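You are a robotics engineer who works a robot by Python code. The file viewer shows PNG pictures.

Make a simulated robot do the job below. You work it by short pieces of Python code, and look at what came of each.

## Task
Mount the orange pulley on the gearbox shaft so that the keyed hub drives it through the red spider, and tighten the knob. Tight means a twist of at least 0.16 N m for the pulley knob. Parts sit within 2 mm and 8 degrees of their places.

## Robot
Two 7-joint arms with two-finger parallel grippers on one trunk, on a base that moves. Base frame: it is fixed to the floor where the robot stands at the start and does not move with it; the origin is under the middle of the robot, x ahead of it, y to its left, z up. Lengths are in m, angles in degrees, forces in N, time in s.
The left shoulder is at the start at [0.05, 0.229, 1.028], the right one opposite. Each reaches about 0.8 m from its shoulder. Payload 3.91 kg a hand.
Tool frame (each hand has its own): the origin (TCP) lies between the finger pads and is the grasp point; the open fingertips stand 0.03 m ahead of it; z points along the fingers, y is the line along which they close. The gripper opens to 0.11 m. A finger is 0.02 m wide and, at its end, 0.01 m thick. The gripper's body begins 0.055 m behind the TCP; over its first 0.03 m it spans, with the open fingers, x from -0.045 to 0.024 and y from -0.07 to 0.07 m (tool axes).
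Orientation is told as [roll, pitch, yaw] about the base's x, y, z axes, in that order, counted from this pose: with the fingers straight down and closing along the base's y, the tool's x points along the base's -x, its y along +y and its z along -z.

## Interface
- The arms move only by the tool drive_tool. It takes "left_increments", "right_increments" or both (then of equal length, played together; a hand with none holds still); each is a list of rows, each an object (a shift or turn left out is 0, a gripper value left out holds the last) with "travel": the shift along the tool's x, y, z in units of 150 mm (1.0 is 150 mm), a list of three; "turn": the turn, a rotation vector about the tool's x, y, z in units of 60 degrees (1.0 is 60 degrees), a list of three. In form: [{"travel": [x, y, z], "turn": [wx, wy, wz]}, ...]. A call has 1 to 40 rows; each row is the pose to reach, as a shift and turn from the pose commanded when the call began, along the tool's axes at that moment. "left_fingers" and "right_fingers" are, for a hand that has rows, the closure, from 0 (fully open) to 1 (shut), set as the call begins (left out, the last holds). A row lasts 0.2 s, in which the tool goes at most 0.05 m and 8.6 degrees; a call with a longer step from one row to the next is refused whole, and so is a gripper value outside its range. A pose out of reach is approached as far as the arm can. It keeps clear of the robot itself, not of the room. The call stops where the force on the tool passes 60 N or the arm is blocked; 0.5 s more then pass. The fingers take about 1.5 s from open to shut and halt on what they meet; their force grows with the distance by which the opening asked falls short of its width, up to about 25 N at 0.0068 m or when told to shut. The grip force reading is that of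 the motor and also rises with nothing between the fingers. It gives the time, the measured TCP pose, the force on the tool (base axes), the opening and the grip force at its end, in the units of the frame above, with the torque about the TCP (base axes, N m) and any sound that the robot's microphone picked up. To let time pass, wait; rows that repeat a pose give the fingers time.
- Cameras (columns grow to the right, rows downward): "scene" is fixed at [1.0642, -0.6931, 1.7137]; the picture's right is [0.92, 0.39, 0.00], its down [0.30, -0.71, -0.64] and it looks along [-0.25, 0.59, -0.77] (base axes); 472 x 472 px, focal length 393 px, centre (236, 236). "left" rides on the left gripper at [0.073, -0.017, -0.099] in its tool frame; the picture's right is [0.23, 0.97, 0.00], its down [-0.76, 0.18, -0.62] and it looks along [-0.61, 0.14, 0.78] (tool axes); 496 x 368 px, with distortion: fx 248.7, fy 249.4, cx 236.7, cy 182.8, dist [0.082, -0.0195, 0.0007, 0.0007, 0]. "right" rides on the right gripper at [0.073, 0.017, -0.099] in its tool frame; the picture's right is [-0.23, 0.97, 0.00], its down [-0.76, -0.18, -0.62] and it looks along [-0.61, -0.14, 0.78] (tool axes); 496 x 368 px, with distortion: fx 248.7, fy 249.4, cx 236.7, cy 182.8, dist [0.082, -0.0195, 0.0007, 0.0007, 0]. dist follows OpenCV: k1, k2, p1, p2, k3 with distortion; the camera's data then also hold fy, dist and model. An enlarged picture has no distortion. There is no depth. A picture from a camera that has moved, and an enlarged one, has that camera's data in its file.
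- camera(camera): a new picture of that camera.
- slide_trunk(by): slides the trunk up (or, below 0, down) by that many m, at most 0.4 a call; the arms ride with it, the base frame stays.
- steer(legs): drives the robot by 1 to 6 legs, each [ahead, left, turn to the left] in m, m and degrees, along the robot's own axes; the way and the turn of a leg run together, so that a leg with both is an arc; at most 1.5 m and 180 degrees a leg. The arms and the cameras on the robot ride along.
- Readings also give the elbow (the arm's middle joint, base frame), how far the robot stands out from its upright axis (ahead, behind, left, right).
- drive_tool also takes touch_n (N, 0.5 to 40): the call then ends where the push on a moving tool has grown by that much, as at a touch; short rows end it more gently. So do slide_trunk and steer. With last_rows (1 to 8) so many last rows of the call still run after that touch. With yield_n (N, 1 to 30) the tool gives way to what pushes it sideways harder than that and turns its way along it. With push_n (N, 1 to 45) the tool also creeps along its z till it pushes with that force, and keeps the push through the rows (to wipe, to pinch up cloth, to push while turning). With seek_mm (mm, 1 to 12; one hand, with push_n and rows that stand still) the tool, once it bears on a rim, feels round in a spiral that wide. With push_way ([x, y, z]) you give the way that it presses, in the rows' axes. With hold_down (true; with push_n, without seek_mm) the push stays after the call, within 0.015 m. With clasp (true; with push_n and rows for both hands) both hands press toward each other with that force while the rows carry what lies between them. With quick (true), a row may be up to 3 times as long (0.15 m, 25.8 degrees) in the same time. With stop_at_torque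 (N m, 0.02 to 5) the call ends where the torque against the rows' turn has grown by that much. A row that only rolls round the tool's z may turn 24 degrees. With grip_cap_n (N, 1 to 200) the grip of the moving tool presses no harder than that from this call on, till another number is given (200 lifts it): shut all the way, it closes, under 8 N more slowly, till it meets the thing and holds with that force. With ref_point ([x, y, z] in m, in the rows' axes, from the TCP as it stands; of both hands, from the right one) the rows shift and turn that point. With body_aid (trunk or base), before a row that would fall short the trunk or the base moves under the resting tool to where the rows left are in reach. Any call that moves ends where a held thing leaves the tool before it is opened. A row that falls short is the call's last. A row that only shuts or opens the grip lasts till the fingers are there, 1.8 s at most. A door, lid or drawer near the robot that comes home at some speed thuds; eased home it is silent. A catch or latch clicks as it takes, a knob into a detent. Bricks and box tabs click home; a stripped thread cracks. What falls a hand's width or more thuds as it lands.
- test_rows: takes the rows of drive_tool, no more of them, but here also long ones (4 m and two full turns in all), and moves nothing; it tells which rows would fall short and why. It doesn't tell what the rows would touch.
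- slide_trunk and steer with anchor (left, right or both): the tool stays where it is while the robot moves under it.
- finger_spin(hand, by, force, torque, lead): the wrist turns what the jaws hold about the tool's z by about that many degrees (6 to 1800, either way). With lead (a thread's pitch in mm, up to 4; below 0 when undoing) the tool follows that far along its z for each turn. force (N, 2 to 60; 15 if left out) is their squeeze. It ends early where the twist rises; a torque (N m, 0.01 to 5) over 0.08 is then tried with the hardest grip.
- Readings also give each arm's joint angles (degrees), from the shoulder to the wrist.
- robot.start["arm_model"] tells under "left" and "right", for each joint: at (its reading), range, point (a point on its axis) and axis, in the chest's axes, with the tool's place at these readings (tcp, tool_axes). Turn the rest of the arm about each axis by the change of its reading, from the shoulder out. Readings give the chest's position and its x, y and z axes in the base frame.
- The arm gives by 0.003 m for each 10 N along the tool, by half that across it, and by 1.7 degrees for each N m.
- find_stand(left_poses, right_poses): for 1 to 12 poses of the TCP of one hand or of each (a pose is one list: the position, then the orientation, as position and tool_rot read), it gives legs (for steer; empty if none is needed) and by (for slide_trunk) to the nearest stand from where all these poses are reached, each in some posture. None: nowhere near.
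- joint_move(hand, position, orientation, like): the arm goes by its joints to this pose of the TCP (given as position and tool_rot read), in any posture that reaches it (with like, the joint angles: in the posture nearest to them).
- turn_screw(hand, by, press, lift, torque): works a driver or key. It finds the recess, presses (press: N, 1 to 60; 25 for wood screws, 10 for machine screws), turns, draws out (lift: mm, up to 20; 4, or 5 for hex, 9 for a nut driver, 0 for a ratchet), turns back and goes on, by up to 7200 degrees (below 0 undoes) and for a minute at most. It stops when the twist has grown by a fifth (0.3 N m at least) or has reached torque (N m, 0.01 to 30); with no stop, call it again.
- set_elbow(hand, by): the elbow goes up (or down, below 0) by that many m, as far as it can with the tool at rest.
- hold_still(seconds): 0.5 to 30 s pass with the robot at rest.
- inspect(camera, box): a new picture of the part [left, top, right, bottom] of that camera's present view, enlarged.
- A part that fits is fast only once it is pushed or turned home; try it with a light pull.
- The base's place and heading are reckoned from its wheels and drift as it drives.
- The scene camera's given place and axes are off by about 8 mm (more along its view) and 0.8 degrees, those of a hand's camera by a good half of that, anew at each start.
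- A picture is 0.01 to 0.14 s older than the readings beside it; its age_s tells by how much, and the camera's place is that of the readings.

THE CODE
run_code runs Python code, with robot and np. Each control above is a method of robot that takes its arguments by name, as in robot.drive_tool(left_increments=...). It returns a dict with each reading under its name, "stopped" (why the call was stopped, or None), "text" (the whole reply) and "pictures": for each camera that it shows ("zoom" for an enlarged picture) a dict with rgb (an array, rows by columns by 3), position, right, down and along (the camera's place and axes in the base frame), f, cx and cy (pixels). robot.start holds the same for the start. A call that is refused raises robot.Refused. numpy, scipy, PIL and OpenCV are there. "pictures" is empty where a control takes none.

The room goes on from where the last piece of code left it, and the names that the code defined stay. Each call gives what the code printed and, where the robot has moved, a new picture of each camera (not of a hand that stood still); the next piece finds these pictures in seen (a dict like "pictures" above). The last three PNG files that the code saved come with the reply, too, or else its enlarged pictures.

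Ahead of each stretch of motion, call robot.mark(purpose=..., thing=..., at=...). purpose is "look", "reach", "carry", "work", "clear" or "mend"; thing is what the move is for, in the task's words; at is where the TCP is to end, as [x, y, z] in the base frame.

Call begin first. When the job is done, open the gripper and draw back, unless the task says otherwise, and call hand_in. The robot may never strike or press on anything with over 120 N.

Request:
begin()

```text
The code runs in /workdir/runs/start0.
time_s: 0.0
left_position: [0.4983, 0.1722, 1.0972]
left_tool_rot: [0.0, 0.0, 0.2]
left_wrist_force: [-0.2, 0.4, 0.1]
left_ft_torque: [0.02, -0.01, -0.02]
left_finger_gap: 0.1103
left_gripper_force: 0.1
left_joint angles: [116.1, 28.3, -83.0, 70.9, -73.1, 115.2, -132.1]
left_elbow: [0.3043, 0.3589, 1.1527]
right_position: [0.4084, -0.3093, 1.001]
right_tool_rot: [0.0, 0.0, -0.1]
right_wrist_force: [0.4, 0.9, -0.7]
right_ft_torque: [-0.01, 0.0, 0.02]
right_finger_gap: 0.1099
right_gripper_force: 0.0
right_joint angles: [-22.9, 131.0, 32.0, 105.2, 126.7, -83.0, 32.5]
right_elbow: [0.1484, -0.4567, 1.218]
trunk travel left (down, up): [-0.248, 0.255]
robot x, y, heading: [-0.0014, 0.0045, -0.0]
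stands out: [0.545, 0.295, 0.425, 0.531]
chest position: [-0.0004, -0.0003, 1.0283]
chest axes: [[1.0, 0.0, 0.0], [0.0, 1.0, 0.0], [0.0, 0.0, 1.0]]
at 0 s; pictures: scene, right, left
```

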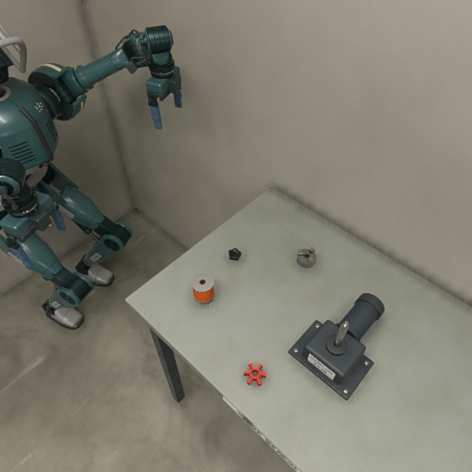

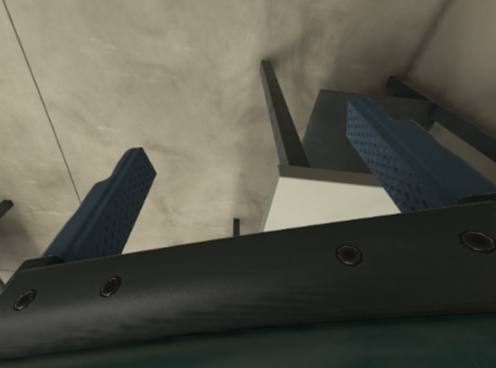

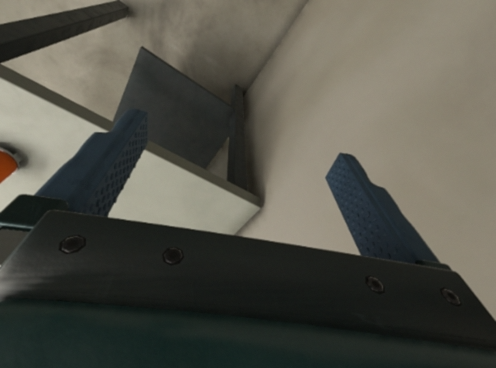

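```python
import json
s=robot.start
print({k:v for k,v in s.items() if k not in('pictures','text')})
for k,p in s['pictures'].items():
    print(k,{a:b for a,b in p.items() if a!='rgb'})
r=robot.inspect(camera='scene',box=[170,220,400,450])
z0=r['pictures']['zoom']
print({a:b for a,b in z0.items() if a!='rgb'}, z0['rgb'].shape)
print(r['text'])
```

```text
{'stopped': None, 'time_s': 0.0, 'left_position': [0.4983, 0.1722, 1.0972], 'left_tool_rot': [0.0, 0.0, 0.2], 'left_wrist_force': [-0.2, 0.4, 0.1], 'left_ft_torque': [0.02, -0.01, -0.02], 'left_finger_gap': 0.1103, 'left_gripper_force': 0.1, 'left_joint angles': [116.1, 28.3, -83.0, 70.9, -73.1, 115.2, -132.1], 'left_elbow': [0.3043, 0.3589, 1.1527], 'right_position': [0.4084, -0.3093, 1.001], 'right_tool_rot': [0.0, 0.0, -0.1], 'right_wrist_force': [0.4, 0.9, -0.7], 'right_ft_torque': [-0.01, 0.0, 0.02], 'right_finger_gap': 0.1099, 'right_gripper_force': 0.0, 'right_joint angles': [-22.9, 131.0, 32.0, 105.2, 126.7, -83.0, 32.5], 'right_elbow': [0.1484, -0.4567, 1.218], 'trunk travel left (down, up)': [-0.248, 0.255], 'robot x, y, heading': [-0.0014, 0.0045, -0.0], 'stands out': [0.545, 0.295, 0.425, 0.531], 'chest position': [-0.0004, -0.0003, 1.0283], 'chest axes': [[1.0, 0.0, 0.0], [0.0, 1.0, 0.0], [0.0, 0.0, 1.0]], 'arm_model': {'left': {'at': [116.1, 28.28, -83.02, 70.87, -73.14, 115.16, -132.09], 'range': [[-66.0, 170.0], [-23.0, 147.0], [-147.0, 147.0], [2.0, 144.0], [-164.0, 164.0], [-115.0, 115.0], [-172.0, 172.0]], 'point': [[0.05, 0.1646, 0.0], [0.05, 0.229, 0.0], [0.1236, 0.2731, 0.036], [0.3026, 0.3584, 0.1264], [0.3734, 0.3087, 0.1725], [0.4974, 0.1719, 0.2593], [0.4974, 0.1719, 0.2043]], 'axis': [[0.0, -1.0, 0.0], [-0.4399, 0.0, 0.8981], [-0.7909, -0.4737, -0.3874], [0.4883, -0.107, -0.8661], [-0.6077,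 0.6706, -0.4254], [0.741, 0.6715, -0.0001], [-0.0001, 0.0002, 1.0]], 'slides': [False, False, False, False, False, False, False], 'tcp': [0.4974, 0.1718, 0.0693], 'tool_axes': [[-1.0, -0.0016, -0.0001], [-0.0016, 1.0, -0.0002], [0.0001, -0.0002, -1.0]]}, 'right': {'at': [-22.92, 130.97, 31.95, 105.22, 126.68, -82.97, 32.47], 'range': [[-66.0, 170.0], [-23.0, 147.0], [-147.0, 147.0], [2.0, 144.0], [-164.0, 164.0], [-115.0, 115.0], [-172.0, 172.0]], 'point': [[0.05, -0.1646, 0.0], [0.05, -0.229, 0.0], [0.0737, -0.2992, 0.0562], [0.1479, -0.4561, 0.1879], [0.2381, -0.4177, 0.1881], [0.4089, -0.309, 0.1631], [0.4089, -0.3089, 0.1081]], 'axis': [[0.0, -1.0, 0.0], [-0.9211, 0.0, 0.3894], [0.2553, -0.7551, 0.6039], [-0.2379, 0.5563, 0.7962], [0.8372, 0.5331, -0.1223], [0.537, -0.8436, -0.0005], [-0.0001, 0.0005, -1.0]], 'slides': [False, False, False, False, False, False, False], 'tcp': [0.4089, -0.3089, -0.0269], 'tool_axes': [[-1.0, -0.0002, 0.0001], [-0.0002, 1.0, 0.0005], [-0.0001, 0.0005, -1.0]]}}}
scene {'position': array([ 1.0642, -0.6931,  1.7137]), 'right': array([0.9218, 0.3877, 0.    ]), 'down': array([ 0.2966, -0.7053, -0.6439]), 'along': array([-0.2496,  0.5936, -0.7651]), 'f': 393.0, 'cx': 236.0, 'cy': 236.0, 'age_s': 0.023}
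right {'position': array([ 0.3349, -0.2915,  1.1004]), 'right': array([2.279e-01, 9.737e-01, 5.000e-04]), 'down': array([ 0.7613, -0.1784,  0.6234]), 'along': array([ 0.6071, -0.1417, -0.782 ]), 'f': 248.7, 'cx': 236.7, 'cy': 182.8, 'fy': 249.4, 'dist': array([ 0.082 , -0.0195,  0.0007,  0.0007,  0.    ]), 'model': 'radial', 'age_s': 0.047}
left {'position': array([0.423 , 0.1549, 1.1959]), 'right': array([-2.302e-01,  9.732e-01, -7.000e-04]), 'down': array([0.7602, 0.1803, 0.6241]), 'along': array([ 0.6075,  0.1432, -0.7813]), 'f': 248.7, 'cx': 236.7, 'cy': 182.8, 'fy': 249.4, 'dist': array([ 0.082 , -0.0195,  0.0007,  0.0007,  0.    ]), 'model': 'radial', 'age_s': 0.048}
{'position': array([ 1.0642, -0.6931,  1.7137]), 'right': array([0.9218, 0.3877, 0.    ]), 'down': array([ 0.2966, -0.7053, -0.6439]), 'along': array([-0.2496,  0.5936, -0.7651]), 'f': 806.6, 'cx': 135.4, 'cy': 32.8, 'age_s': 0.023} (472, 472, 3)
2.05 times; it has an f, cx and cy of its own
at 0 s; pictures: 002_zoom.png
```

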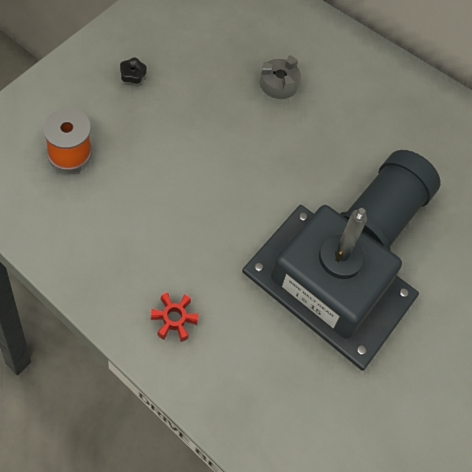

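```python
from PIL import Image
import cv2
def zoom(cam,c,h,name=None):
    r=robot.inspect(camera=cam,box=[c[0]-h,c[1]-h,c[0]+h,c[1]+h])
    return r['pictures']['zoom']
def save(imgs,name,sc=1):
    if not isinstance(imgs,list): imgs=[imgs]
    im=np.hstack([(i['rgb'] if isinstance(i,dict) else i) for i in imgs]).astype(np.uint8)
    if sc!=1: im=cv2.resize(im,None,fx=sc,fy=sc,interpolation=cv2.INTER_CUBIC)
    Image.fromarray(im).save(name)
Z={}
Z['hub']=zoom('scene',(306,258),20)
Z['knob']=zoom('scene',(235,255),20)
Z['pulley']=zoom('scene',(203,290),22)
Z['spider']=zoom('scene',(255,374),20)
Z['shaft']=zoom('scene',(340,338),24)
Z['box']=zoom('scene',(335,350),55)
save([Z['hub'],Z['knob']],'a.png',1.6);save([Z['pulley'],Z['spider']],'b.png',1.6);save([Z['shaft'],Z['box']],'c.png',1.6)
for k in Z: print(k,Z[k]['f'],Z[k]['cx'],Z[k]['cy'],Z[k]['rgb'].shape)
```

```text
hub 4637.7 -590.0 -23.6 (472, 472, 3)
knob 4637.7 247.8 11.8 (472, 472, 3)
pulley 4216.1 590.0 -343.3 (472, 472, 3)
spider 4637.7 11.8 -1392.4 (472, 472, 3)
shaft 3864.7 -786.7 -767.0 (472, 472, 3)
box 1686.4 -188.8 -253.2 (472, 472, 3)
at 0 s; pictures: a.png, b.png, c.png
```

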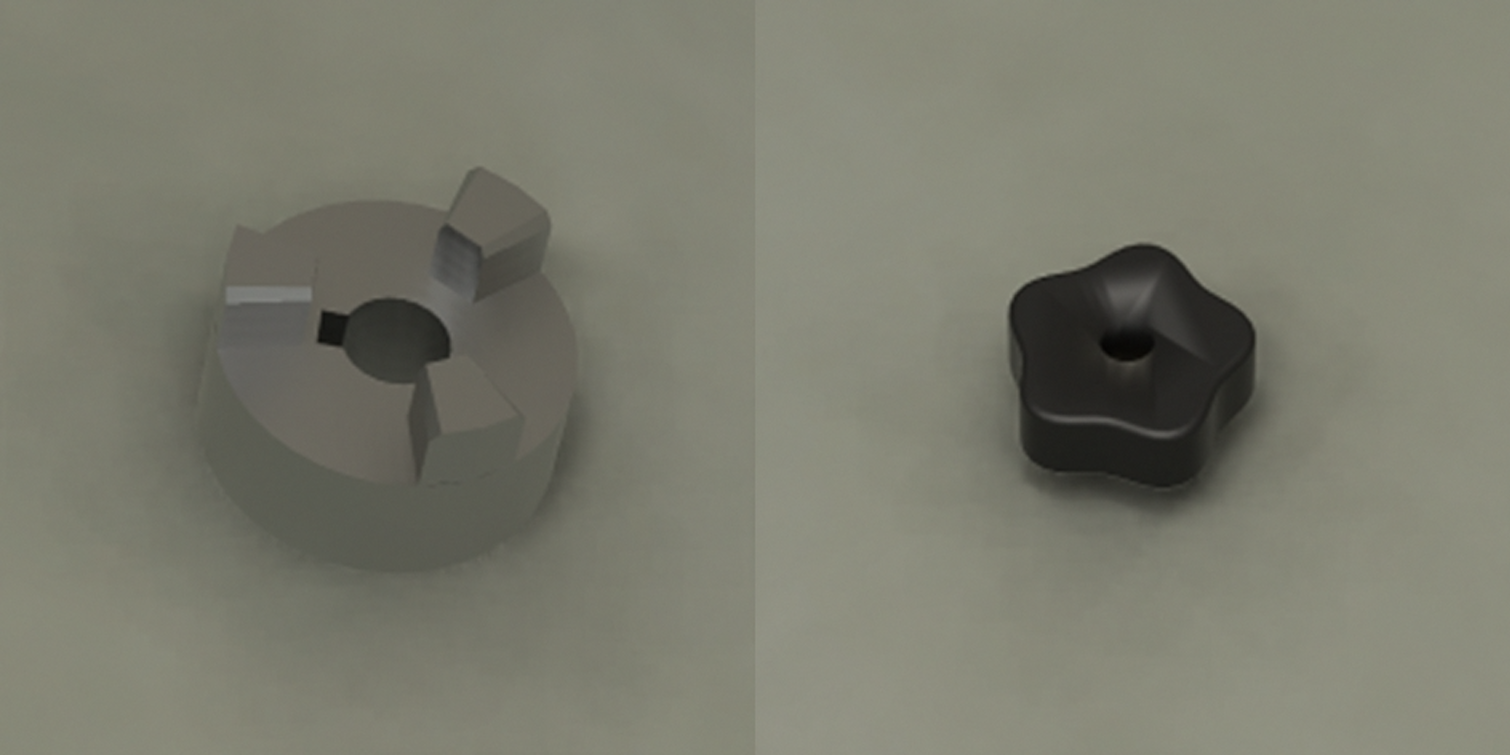

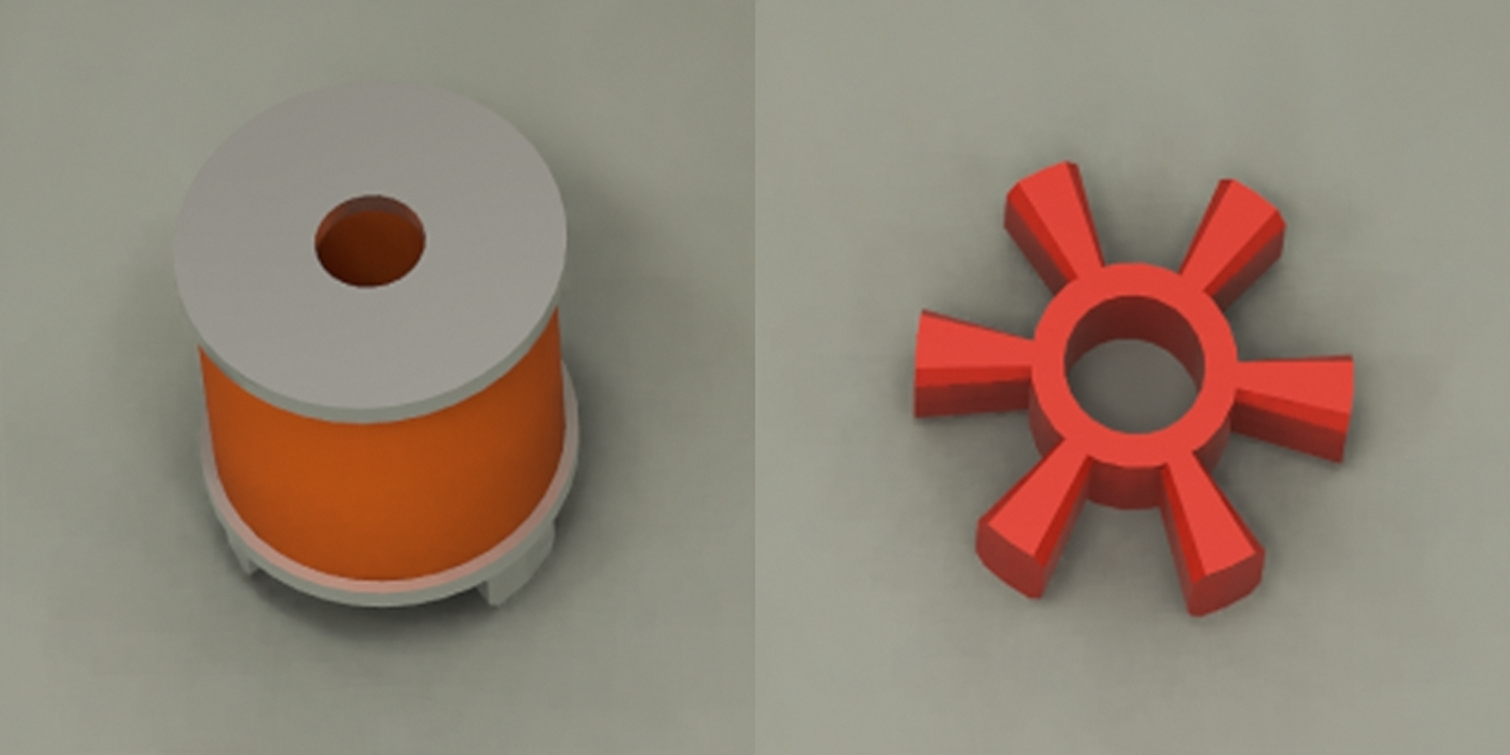

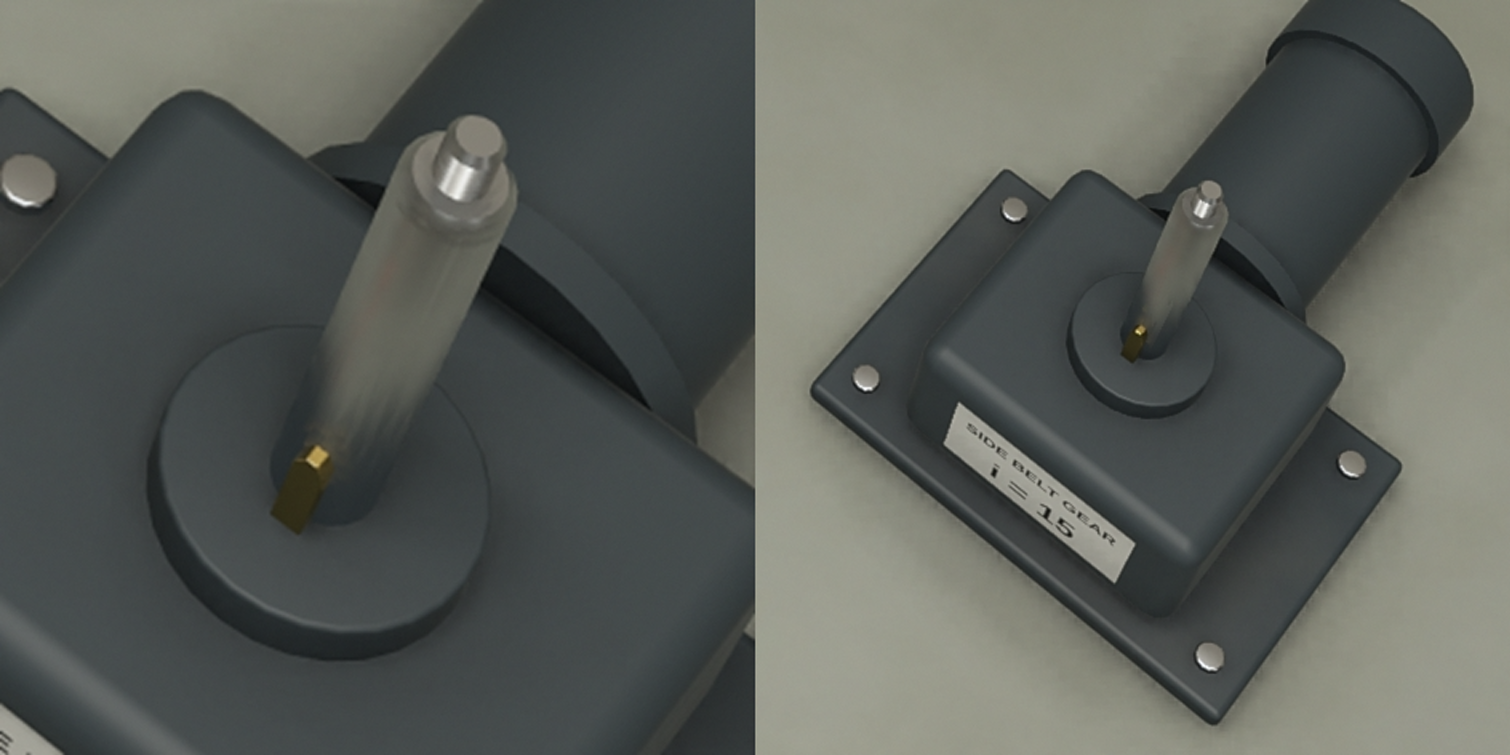

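```python
from scipy.spatial.transform import Rotation as Rot
from scipy.optimize import least_squares
def ray(p,u,v):
    if 'dist' in p and p['dist'] is not None:
        K=np.array([[p['f'],0,p['cx']],[0,p.get('fy',p['f']),p['cy']],[0,0,1.]])
        x,y=cv2.undistortPoints(np.array([[[u,v]]],float),K,np.array(p['dist'],float))[0,0]
    else:
        x,y=(u-p['cx'])/p['f'],(v-p['cy'])/p.get('fy',p['f'])
    d=x*np.array(p['right'])+y*np.array(p['down'])+np.array(p['along'])
    return np.array(p['position'],float),d/np.linalg.norm(d)
def onz(p,u,v,z):
    o,d=ray(p,u,v); return o+d*(z-o[2])/d[2]
def proj(p,X):
    X=np.atleast_2d(X)-np.array(p['position'])
    c=np.stack([X@np.array(p['right']),X@np.array(p['down']),X@np.array(p['along'])],1)
    x,y=c[:,0]/c[:,2],c[:,1]/c[:,2]
    if 'dist' in p and p['dist'] is not None:
        k1,k2,p1,p2,k3=p['dist'];r2=x*x+y*y;g=1+k1*r2+k2*r2**2+k3*r2**3
        x,y=x*g+2*p1*x*y+p2*(r2+2*x*x),y*g+p1*(r2+2*y*y)+2*p2*x*y
    return np.stack([p['f']*x+p['cx'],p.get('fy',p['f'])*y+p['cy']],1)
def tri(rays):
    A=np.zeros((3,3));b=np.zeros(3)
    for o,d in rays:
        M=np.eye(3)-np.outer(d,d);A+=M;b+=M@o
    X=np.linalg.solve(A,b)
    return X,[np.linalg.norm(np.cross(X-o,d)) for o,d in rays]
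P=s['pictures']
print(tri([ray(P['scene'],125,299),ray(P['right'],279,178)]))
print(tri([ray(P['scene'],272,187),ray(P['left'],263,208)]))
a=zoom('scene',(260,432),40)
b=zoom('scene',(140,320),50)
save([a,b],'a.png',1.6)
save([P['left'],P['right']],'b.png',1.6)
save([P['scene']],'c.png',2)
```

```text
(array([ 0.57506918, -0.2898563 ,  0.7927037 ]), [np.float64(0.00937199327918628), np.float64(0.009371993279186294)])
(array([0.79175608, 0.29646535, 0.78284725]), [np.float64(0.011199649133785778), np.float64(0.01119964913378576)])
at 0 s; pictures: a.png, b.png, c.png
```

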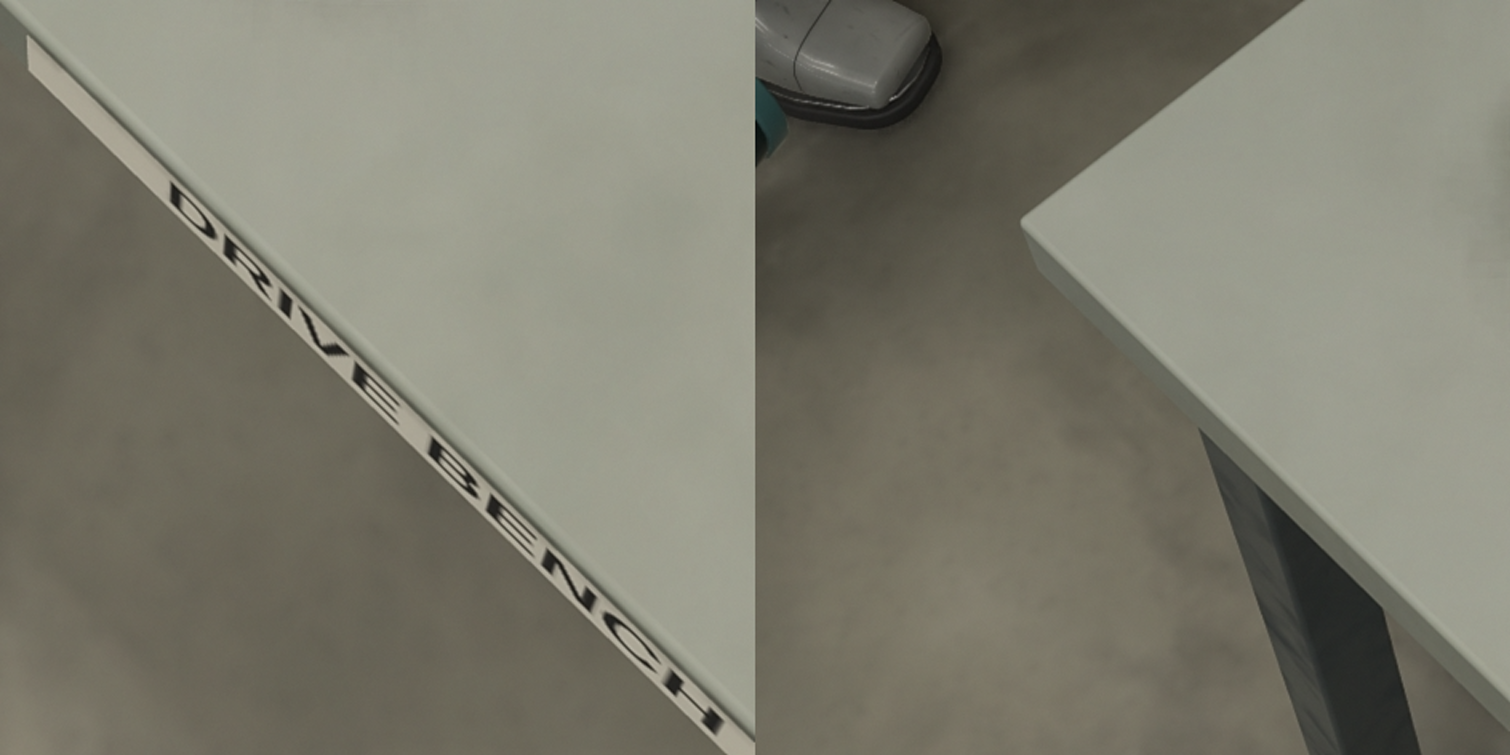

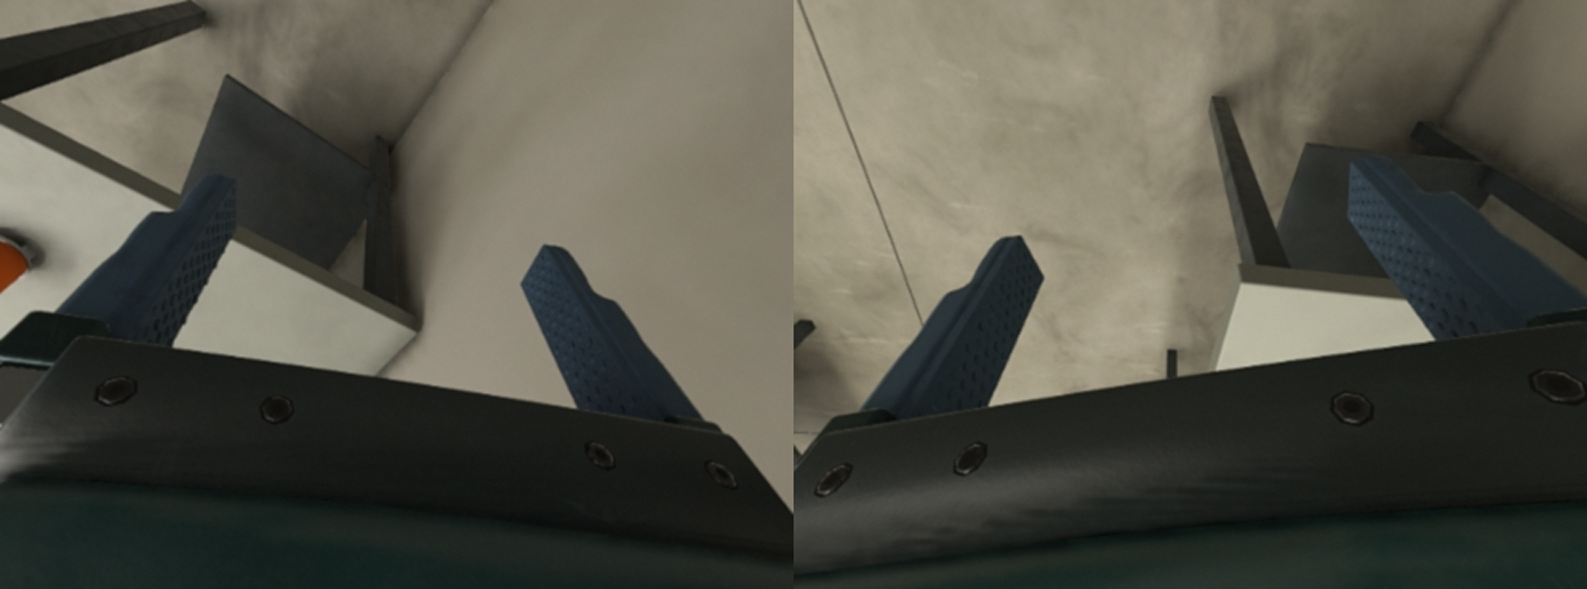

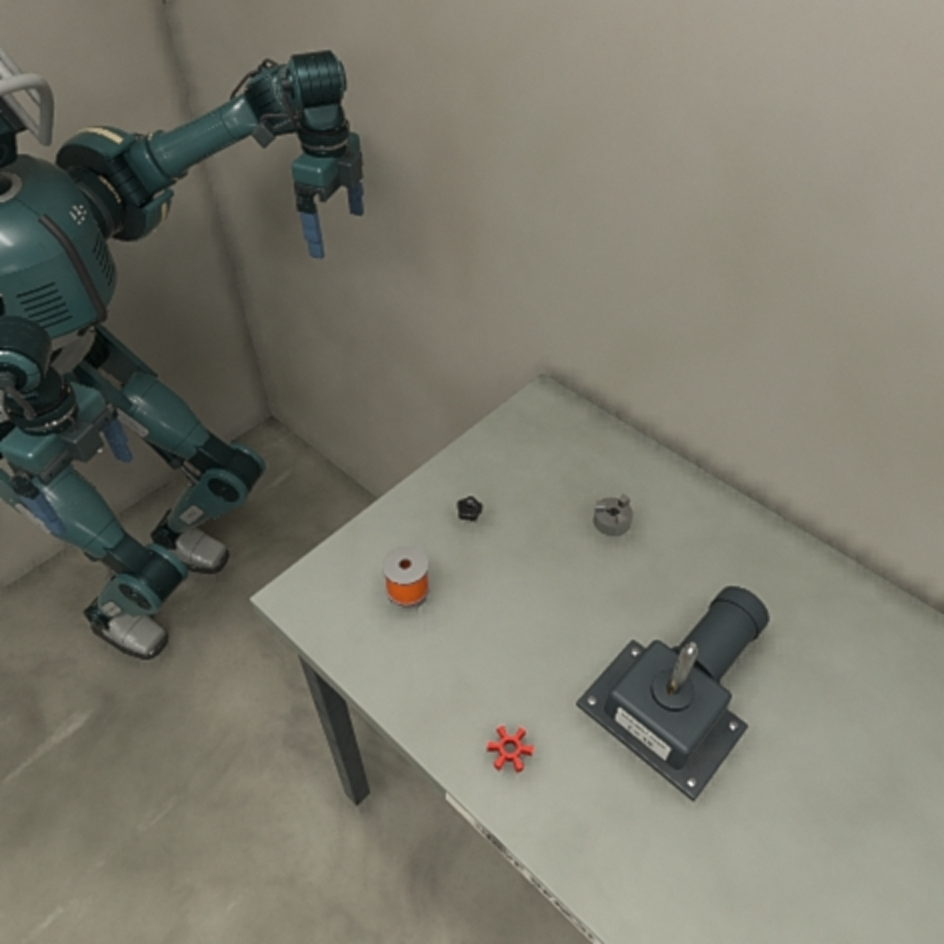

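```python
np.set_printoptions(precision=4,suppress=True)
S=P['scene']
zt=0.785
for n,uv in dict(c1=(125,299),c2=(272,187),front=(302,471),back=(471,307),hub=(306,261),knob=(235,257),pulley=(204,296),spider=(255,375),b1=(288,352),b2=(347,400),b3=(374,363),b4=(317,320)).items():
    print(n,onz(S,*uv,zt))
for n,uv in dict(leg=(179,402),wallcorner=(135,208),wall1=(188,249),wall2=(0,295),foot=(68,320),foot2=(103,277)).items():
    print(n,onz(S,*uv,0))
for n,uv in dict(leg=(265,61),leg2=(395,78),leg3=(237,218),other=(8,201),w1=(450,0),w2=(405,75)).items():
    print('R',n,onz(P['right'],*uv,0))
for n,uv in dict(leg=(125,8),leg2=(239,87),w1=(308,0),w2=(250,85)).items():
    print('L',n,onz(P['left'],*uv,0))
```

```text
c1 [ 0.5696 -0.2963  0.785 ]
c2 [0.7901 0.2793 0.785 ]
front [ 1.1309 -0.5018  0.785 ]
back [1.4384 0.0423 0.785 ]
hub [0.9875 0.0187 0.785 ]
knob [ 0.79   -0.0485  0.785 ]
pulley [ 0.7637 -0.2044  0.785 ]
spider [ 0.9705 -0.3537  0.785 ]
b1 [ 1.0252 -0.2685  0.785 ]
b2 [ 1.1851 -0.3259  0.785 ]
b3 [ 1.2264 -0.2142  0.785 ]
b4 [ 1.0681 -0.1553  0.785 ]
leg [ 0.6378 -0.2974  0.    ]
wallcorner [-0.1453  0.6036  0.    ]
wall1 [0.2963 0.4464 0.    ]
wall2 [-0.4444 -0.1862  0.    ]
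foot [-0.0373 -0.167   0.    ]
foot2 [-0.0284  0.1075  0.    ]
R leg [ 0.6069 -0.238   0.    ]
R leg2 [0.8014 0.2691 0.    ]
R leg3 [ 1.4677 -0.5541  0.    ]
R other [ 1.0194 -1.7898  0.    ]
R w1 [0.5774 0.4019 0.    ]
R w2 [0.7991 0.3053 0.    ]
L leg [ 0.6177 -0.2411  0.    ]
L leg2 [0.7946 0.2529 0.    ]
L w1 [0.4309 0.4329 0.    ]
L w2 [0.7743 0.3006 0.    ]
at 0 s; pictures: none, as the robot has not moved
```

```python
def circ(c,r,n=90,a0=0,a1=360):
    a=np.radians(np.linspace(a0,a1,n));return np.array(c)+r*np.stack([np.cos(a),np.sin(a),0*a],1)
def overlay(p,curves,sc=2,col=(0,255,0),crop=None):
    im=cv2.resize(np.ascontiguousarray(p['rgb']).astype(np.uint8),None,fx=sc,fy=sc,interpolation=cv2.INTER_CUBIC)
    for C in curves:
        uv=proj(p,C)*sc
        for q in uv:
            if np.all(np.abs(q)<1e4): cv2.circle(im,(int(round(q[0]-.5)),int(round(q[1]-.5))),1,col,-1)
    return im
def fitc(pts):
    pts=np.array(pts)[:,:2];A=np.c_[2*pts,np.ones(len(pts))];x=np.linalg.lstsq(A,(pts**2).sum(1),rcond=None)[0]
    return x[:2],np.sqrt(x[2]+x[0]**2+x[1]**2)
def zaxis(p,u,v,xy):
    o,d=ray(p,u,v);t=((np.array(xy)-o[:2])@d[:2])/(d[:2]@d[:2]);X=o+t*d;return X[2],np.cross(d[:2]/np.linalg.norm(d[:2]),X[:2]-xy)
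k=1.6
# plate corners
pl=[onz(Z['box'],(u-755)/k,v/k,zt+0.008) for u,v in[(866,378),(1210,656),(1352,463),(1014,208)]]
print(np.array(pl),np.mean(pl,0),[np.linalg.norm(pl[i]-pl[(i+1)%4]) for i in range(4)])
xy=np.mean(pl,0)[:2]
for n,uv in dict(seat=(325,477),top=(462,180),stud=(478,138)).items(): print(n,zaxis(Z['shaft'],uv[0]/k,uv[1]/k,xy))
zs=zaxis(Z['shaft'],325/k,477/k,xy)[0]
print(fitc([onz(Z['shaft'],u/k,v/k,zs) for u,v in[(160,460),(300,325),(489,500),(345,630),(215,585),(440,590),(200,365)]]))
# hub
cb,rb=fitc([onz(Z['hub'],u/k,v/k,zt) for u,v in[(204,445),(250,515),(320,558),(400,573),(480,555),(535,500)]]);print('hub',cb,rb)
print(zaxis(Z['hub'],397/k,340/k,cb))
for h in(.024,.028): print(h,fitc([onz(Z['hub'],u/k,v/k,zt+h) for u,v in[(218,350),(270,430),(340,472),(410,484),(545,435),(577,360),(545,275),(380,200),(280,222)]]))
for h in(.055,.06,.065): print('pul',h,fitc([onz(Z['pulley'],u/k,v/k,zt+h) for u,v in[(173,240),(230,355),(360,408),(500,360),(567,235),(510,125),(380,82),(240,120)]]))
for h in(.012,.015): print('pul',h,fitc([onz(Z['pulley'],u/k,v/k,zt+h) for u,v in[(201,450),(225,520),(290,575),(380,594),(480,565),(555,495),(578,420)]]))
for h in(.012,): print('spi',h,fitc([onz(Z['spider'],(u-755)/k,v/k,zt+h) for u,v in[(920,342),(1045,173),(1252,197),(1353,386),(1230,564),(1010,538)]]))
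```

```text
[[ 1.0425 -0.2596  0.793 ]
 [ 1.1778 -0.3088  0.793 ]
 [ 1.2091 -0.2235  0.793 ]
 [ 1.0738 -0.1739  0.793 ]] [ 1.1258 -0.2415  0.793 ] [np.float64(0.14398143757232676), np.float64(0.09083546047388685), np.float64(0.14410554255602248), np.float64(0.09118504653768995)]
seat (np.float64(0.8598257049975658), array(-0.0002))
top (np.float64(0.9527405342394797), array(-0.0005))
stud (np.float64(0.9643367547921333), array(-0.0002))
(array([ 1.1254, -0.2417]), np.float64(0.023620084375075387))
hub [0.987  0.0192] 0.02681280930002227
(np.float64(0.8084101987023067), array(-0.0001))
0.024 (array([0.987 , 0.0187]), np.float64(0.027342034849827404))
0.028 (array([0.9874, 0.0156]), np.float64(0.02722114600335798))
pul 0.055 (array([ 0.7592, -0.196 ]), np.float64(0.03004633590802201))
pul 0.06 (array([ 0.7609, -0.1988]), np.float64(0.02987438709316005))
pul 0.065 (array([ 0.7627, -0.2017]), np.float64(0.029702438278313884))
pul 0.012 (array([ 0.7624, -0.2025]), np.float64(0.02976959578369818))
pul 0.015 (array([ 0.7634, -0.2041]), np.float64(0.029672171558387403))
spi 0.012 (array([ 0.9707, -0.3543]), np.float64(0.026867907600905003))
at 0 s; pictures: none, as the robot has not moved
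```

```python
Z['hub2']=zoom('scene',(306,257),11)
Z['key']=zoom('scene',(336,344),8)
Z['rob']=zoom('scene',(110,200),110)
save([Z['hub2'],Z['key']],'a.png',2)
save([Z['rob']],'b.png',2)
```

```text
at 0 s; pictures: a.png, b.png
```

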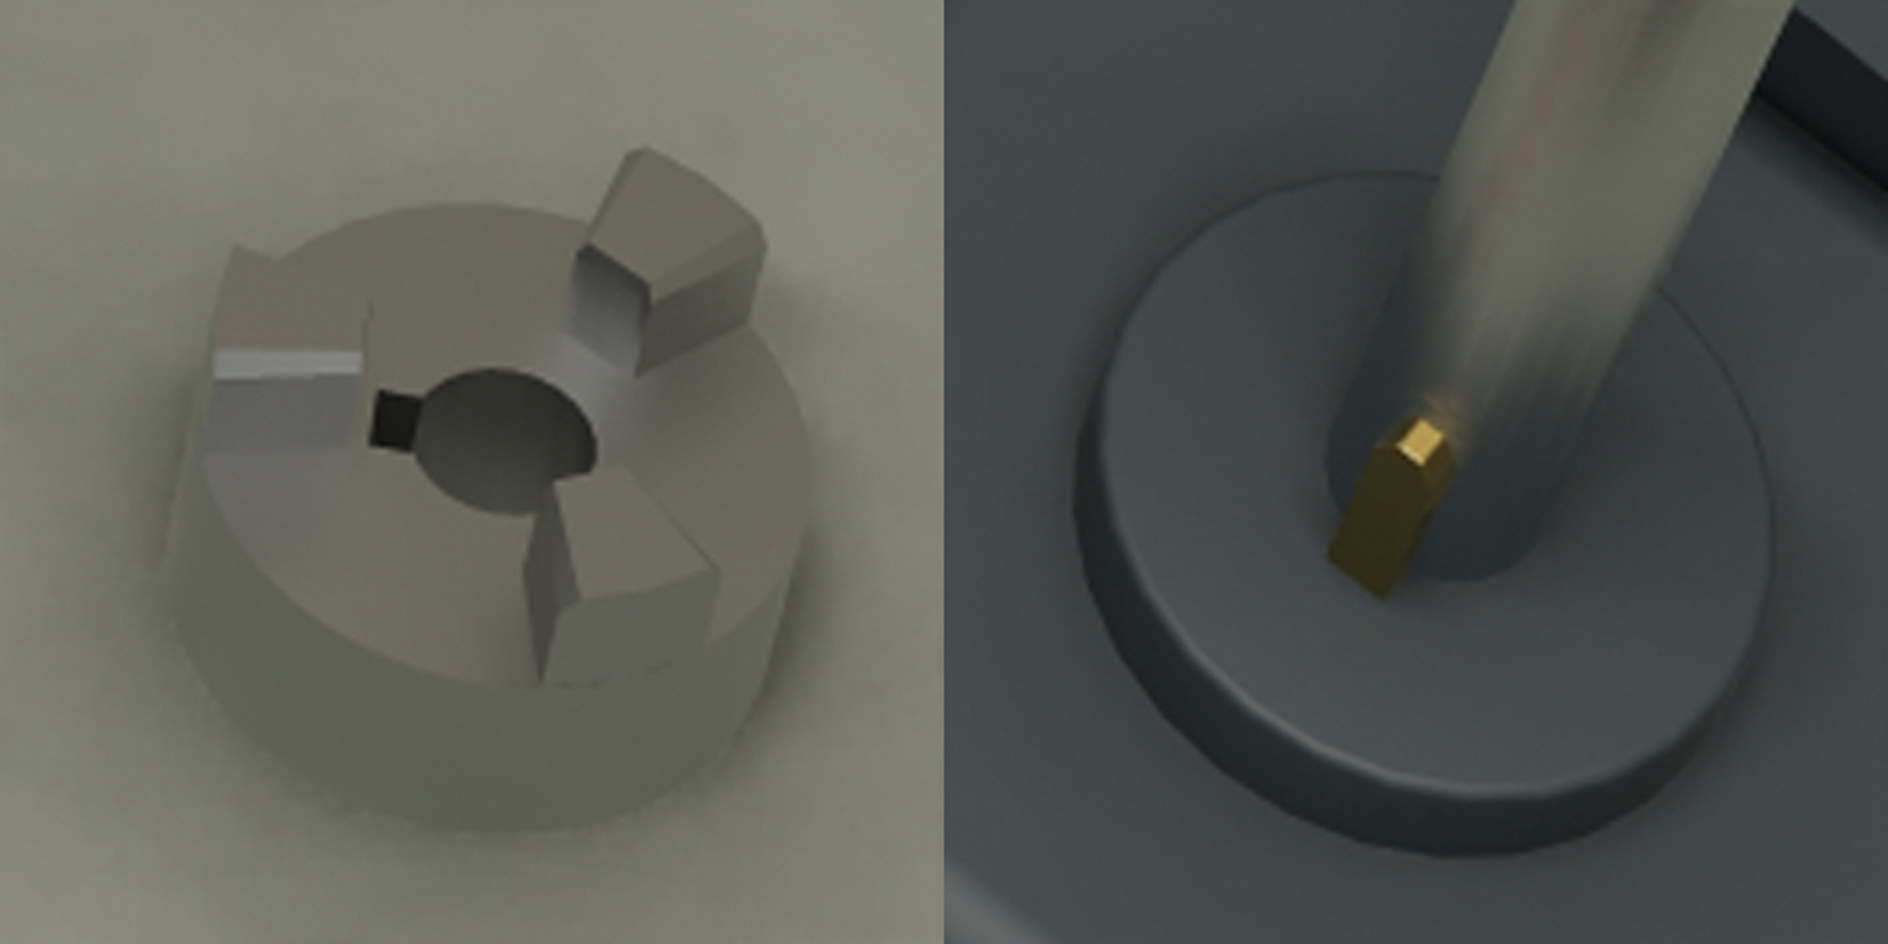

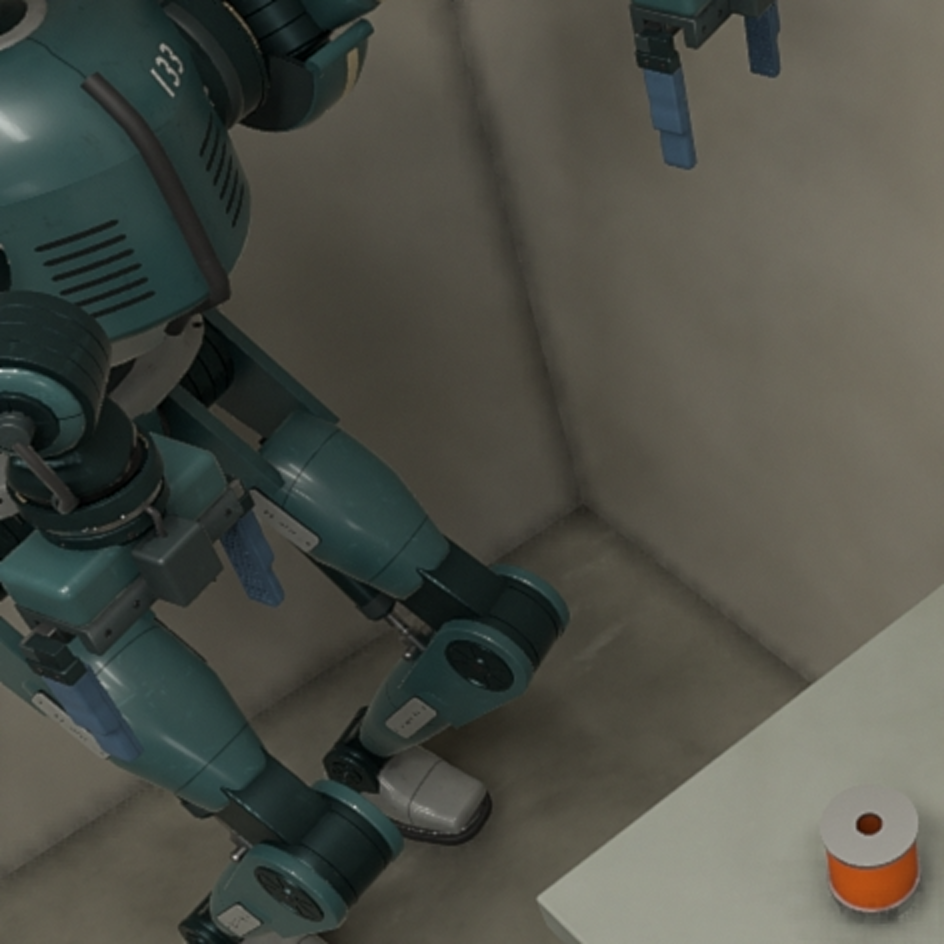

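```python
def ang(v): return np.degrees(np.arctan2(v[1],v[0]))
hc=np.array([0.987,0.019]);zh=zt+0.0236
hcf,hr=fitc([onz(Z['hub2'],u/2,v/2,zh) for u,v in[(204,456),(280,590),(400,660),(540,686),(710,645),(790,560),(810,470),(750,325),(585,218),(470,202),(278,260)]]);print(hcf,hr)
print('bore',fitc([onz(Z['hub2'],u/2,v/2,zh) for u,v in[(423,397),(490,368),(560,385),(597,445),(530,513),(460,503),(414,452)]]))
kw=[onz(Z['hub2'],u/2,v/2,zh)[:2]-hcf for u,v in[(380,390),(369,444)]];print('keyway',ang(kw[0]+kw[1]),np.linalg.norm(kw[0]-kw[1]),np.linalg.norm(kw[0]+kw[1])/2)
for u,v in[(204,456),(542,684),(707,646),(750,322),(637,375),(566,332)]:
    d=onz(Z['hub2'],u/2,v/2,zh)[:2]-hcf;print('jaw',ang(d),np.linalg.norm(d))
print('jaw h',zaxis(Z['hub2'],652/2,285/2,onz(Z['hub2'],637/2,375/2,zh)[:2])[0]-zh)
sc_,sr=fitc([onz(Z['key'],(u-944)/2,v/2,zs) for u,v in[(1103,420),(1170,260),(1370,172),(1660,290),(1772,520),(1700,715),(1490,797),(1290,735),(1150,580)]]);print(sc_,sr)
kk=[onz(Z['key'],(u-944)/2,v/2,zs)[:2]-sc_ for u,v in[(1328,556),(1383,602)]];print('key',ang(kk[0]+kk[1]),ang(kk[1]-kk[0])-90,np.linalg.norm(kk[0]-kk[1]),np.linalg.norm(kk[0]+kk[1])/2)
print('key h',zaxis(Z['key'],(1409-944)/2,454/2,sc_+(kk[0]+kk[1])/2)[0]-zs)
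for u,v in[(1327,460),(1460,580),(1540,540)]: print('shaft r',np.linalg.norm(onz(Z['key'],(u-944)/2,v/2,zs)[:2]-sc_))
def ony(p,u,v,y):
    o,d=ray(p,u,v); return o+d*(y-o[1])/d[1]
for u,v,y in[(95,78,0),(160,150,0),(230,290,0),(195,360,0),(565,620,.14),(480,660,.09),(490,810,.15),(400,835,-.1)]: print(ony(Z['rob'],u/2,v/2,y))
print('shelf',tri([ray(P['left'],142,47),ray(P['right'],321,90)]))
```

```text
[0.9871 0.019 ] 0.027438066944852305
bore (array([0.9871, 0.019 ]), np.float64(0.00837980394202384))
keyway -170.40951589605737 0.006345439468728892 0.011705758682761311
jaw -153.53616228561856 0.027299718752821982
jaw -66.74100868911773 0.02709265178316063
jaw -33.29801095018036 0.027607753562911
jaw 52.26768096692231 0.027472058975476138
jaw 52.80143880873362 0.014898289989860349
jaw 83.0804174206016 0.014236683159940354
jaw h 0.013049411713267678
[ 1.126  -0.2412] 0.023724117294809895
key -110.44622286593899 -112.99998125372898 0.004851500464747577 0.010511134204107717
key h 0.020440493220572287
shaft r 0.007924566212688269
shaft r 0.007737728024746679
shaft r 0.008040404020983086
[0.1043 0.     1.0844]
[0.1358 0.     1.0364]
[ 0.1433 -0.      0.9177]
[0.0677 0.     0.8244]
[0.2277 0.14   0.4259]
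[0.148 0.09  0.381]
[-0.0048  0.15   -0.0615]
[ 0.1754 -0.1     0.343 ]
shelf (array([ 0.6558, -0.0961,  0.3021]), [np.float64(0.0008253703016621628), np.float64(0.0008253703016621789)])
at 0 s; pictures: none, as the robot has not moved
```

```python
AM=s['arm_model']
def fk(side,q):
    m=AM[side];R=np.eye(3);t=np.zeros(3);pts=[]
    for i in range(7):
        a=np.array(m['axis'][i]);a/=np.linalg.norm(a);p=np.array(m['point'][i]);pts.append(R@p+t)
        Ri=Rot.from_rotvec(a*np.radians(q[i]-m['at'][i])).as_matrix()
        t=t+R@(p-Ri@p);R=R@Ri
    return R@np.array(m['tcp'])+t,R@np.array(m['tool_axes']).T,np.array(pts)
R0=np.diag([-1.,1,-1])
def Rz(a): return Rot.from_euler('z',a,degrees=True).as_matrix()
def rpy2R(e): return Rot.from_euler('xyz',e,degrees=True).as_matrix()@R0
def R2rpy(R): return Rot.from_matrix(R@R0.T).as_euler('xyz',degrees=True)
def toolR(psi,tilt=0):
    # psi: compass direction of the tool's +x (camera side); tilt: fingers lean that way
    return rpy2R([0,tilt,psi+180])
def ik(side,p,R,q0,w=0.002):
    rg=np.array(AM[side]['range']);mid=rg.mean(1);hw=(rg[:,1]-rg[:,0])/2
    def f(q):
        a,b,_=fk(side,q)
        return np.r_[a-p,0.3*Rot.from_matrix(b@R.T).as_rotvec(),w*((q-mid)/hw)**3]
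    r=least_squares(f,np.clip(q0,rg[:,0]+.5,rg[:,1]-.5),bounds=(rg[:,0],rg[:,1]),max_nfev=60,x_scale=30)
    return r.x,np.linalg.norm(r.fun[:6])
print(toolR(0,30))
c1=np.array([0.5696,-0.2963,0]);TA=-20.1
def T2B(u,n): return c1+Rz(TA)@np.array([u,n,0])
def B2T(p): return (Rz(-TA)@(np.r_[p[:2],0]-c1))[:2]
HUB=np.r_[hcf,zt];SH=np.r_[sc_,zs];SP=np.array([.9707,-.3543,zt]);PU=np.array([.7628,-.203,zt]);KN=np.array([.791,-.053,zt])
def evalstand(u,n,hd,zc,psi1,psv):
    b=T2B(u,n)+[0,0,zc];Rb=Rz(hd);q=np.array(AM['left']['at'],float);q[6]=20
    L=[('hub',HUB+[0,0,.017],toolR(psi1,30)),('top',SH+[0,0,.135],toolR(psi1+60,30)),('seat',SH+[0,0,.017],toolR(psi1+60,30)),
       ('spi',SP+[0,0,.013],toolR(psv)),('top',SH+[0,0,.14],toolR(psv)),('sh',SH+[0,0,.04],toolR(psv)),('pul',PU+[0,0,.025],toolR(psv)),('knob',KN+[0,0,.015],toolR(psv))]
    print('stand',u,n,hd,zc,psi1,b)
    for nm,g,R in L:
        p=g-0.02*R[:,2];q,e=ik('left',Rb.T@(p-b),Rb.T@R,q);pts=fk('left',q)[2]@Rb.T+b
        print(' ',nm,np.round(q),round(e,4),'elbow',B2T(pts[3]).round(2),pts[3][2].round(2),'wrist',B2T(pts[5]).round(2))
evalstand(.5,-.24,55,1.17,30,90)
evalstand(.45,-.24,45,1.17,20,60)
evalstand(.5,-.23,70,1.17,30,90)
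```

```text
[[ 0.866 -0.     0.5  ]
 [-0.    -1.    -0.   ]
 [ 0.5    0.    -0.866]]
stand 0.5 -0.24 55 1.17 30 [ 0.9567 -0.6935  1.17  ]
  hub [ 58.  54. -74.  67. -94.  45. -18.] 0.0 elbow [0.1  0.09] 1.07 wrist [0.22 0.36]
  top [ 111.   25. -112.  113. -103.   87.  122.] 0.0 elbow [0.25 0.16] 1.27 wrist [0.54 0.14]
  seat [  90.   24. -111.  109. -122.   87.  126.] 0.0 elbow [0.26 0.18] 1.16 wrist [0.54 0.14]
  spi [  59.   54.  -93.  131. -123.   81.  115.] 0.0 elbow [0.1  0.09] 1.07 wrist [0.4  0.08]
  top [ 106.   32. -103.   97.  -77.   84.   98.] 0.0 elbow [0.22 0.16] 1.24 wrist [0.5  0.24]
  sh [  90.   32. -101.   97.  -91.   79.   99.] 0.0 elbow [0.22 0.17] 1.17 wrist [0.5  0.24]
  pul [   6.   96.  -41.  117. -102.   56.   63.] 0.0 elbow [-0.   -0.04] 1.19 wrist [0.15 0.15]
  knob [ 51.  72. -68.  79. -99.  73.  42.] 0.0 elbow [0.04 0.03] 1.1 wrist [0.12 0.3 ]
stand 0.45 -0.24 45 1.17 20 [ 0.9097 -0.6763  1.17  ]
  hub [ 50.  65. -68.  75. -90.  44. -23.] 0.0 elbow [0.06 0.12] 1.08 wrist [0.2  0.37]
  top [ 110.   32. -111.  117. -106.   88.  120.] 0.0 elbow [0.24 0.2 ] 1.26 wrist [0.52 0.14]
  seat [  89.   31. -111.  113. -125.   87.  124.] 0.0 elbow [0.25 0.21] 1.16 wrist [0.52 0.14]
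  spi [  59.   56.  -95.  134. -125.   80.   97.] 0.0 elbow [0.11 0.15] 1.07 wrist [0.4  0.08]
  top [ 105.   38. -103.  101.  -79.   85.   76.] 0.0 elbow [0.21 0.2 ] 1.23 wrist [0.5  0.24]
  sh [  90.   38. -100.  100.  -92.   80.   77.] 0.0 elbow [0.21 0.21] 1.16 wrist [0.5  0.24]
  pul [  11.  106.  -57.  126. -105.   44.   47.] 0.0 elbow [-0.01  0.03] 1.24 wrist [0.15 0.15]
  knob [ 36.  85. -61.  91. -95.  65.  22.] 0.0 elbow [-0.    0.06] 1.14 wrist [0.12 0.3 ]
stand 0.5 -0.23 70 1.17 30 [ 0.9601 -0.6841  1.17  ]
  hub [ 67.  29. -79.  48. -91.  48. -27.] 0.0 elbow [0.14 0.08] 1.06 wrist [0.22 0.36]
  top [ 109.    7. -108.  100. -102.   83.  114.] 0.0 elbow [0.25 0.12] 1.26 wrist [0.54 0.14]
  seat [  89.    6. -110.   97. -121.   83.  118.] 0.0 elbow [0.26 0.13] 1.16 wrist [0.54 0.14]
  spi [  70.   36. -102.  121. -117.   79.  110.] 0.0 elbow [0.1  0.06] 1.07 wrist [0.4  0.08]
  top [ 104.   11. -102.   83.  -75.   83.   89.] 0.0 elbow [0.23 0.12] 1.24 wrist [0.5  0.24]
  sh [  90.   11. -101.   82.  -88.   79.   91.] 0.0 elbow [0.23 0.13] 1.17 wrist [0.5  0.24]
  pul [  59.   71.  -82.  109. -107.   73.   59.] 0.0 elbow [-0.02 -0.08] 1.11 wrist [0.15 0.15]
  knob [ 72.  49. -90.  67. -96.  73.  39.] 0.0 elbow [0.05 0.03] 1.1 wrist [0.12 0.3 ]
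at 0 s; pictures: none, as the robot has not moved
```

```python
Z['pul2']=zoom('scene',(204,294),13)
Z['knob2']=zoom('scene',(235,255),9)
Z['spi2']=zoom('scene',(255,374),14)
a=robot.inspect(camera='right',box=[0,0,300,300])['pictures']['zoom']
save([Z['pul2'],Z['knob2']],'a.png',2);save([Z['spi2']],'b.png',2);save(a,'c.png',1.5)
print(onz(S,0,471,0),onz(P['right'],0,0,0),onz(P['right'],0,260,0))
```

```text
[ 0.1318 -0.7839  0.    ] [ 0.2278 -1.0974  0.    ] [ 1.4793 -2.2551  0.    ]
at 0 s; pictures: a.png, b.png, c.png
```

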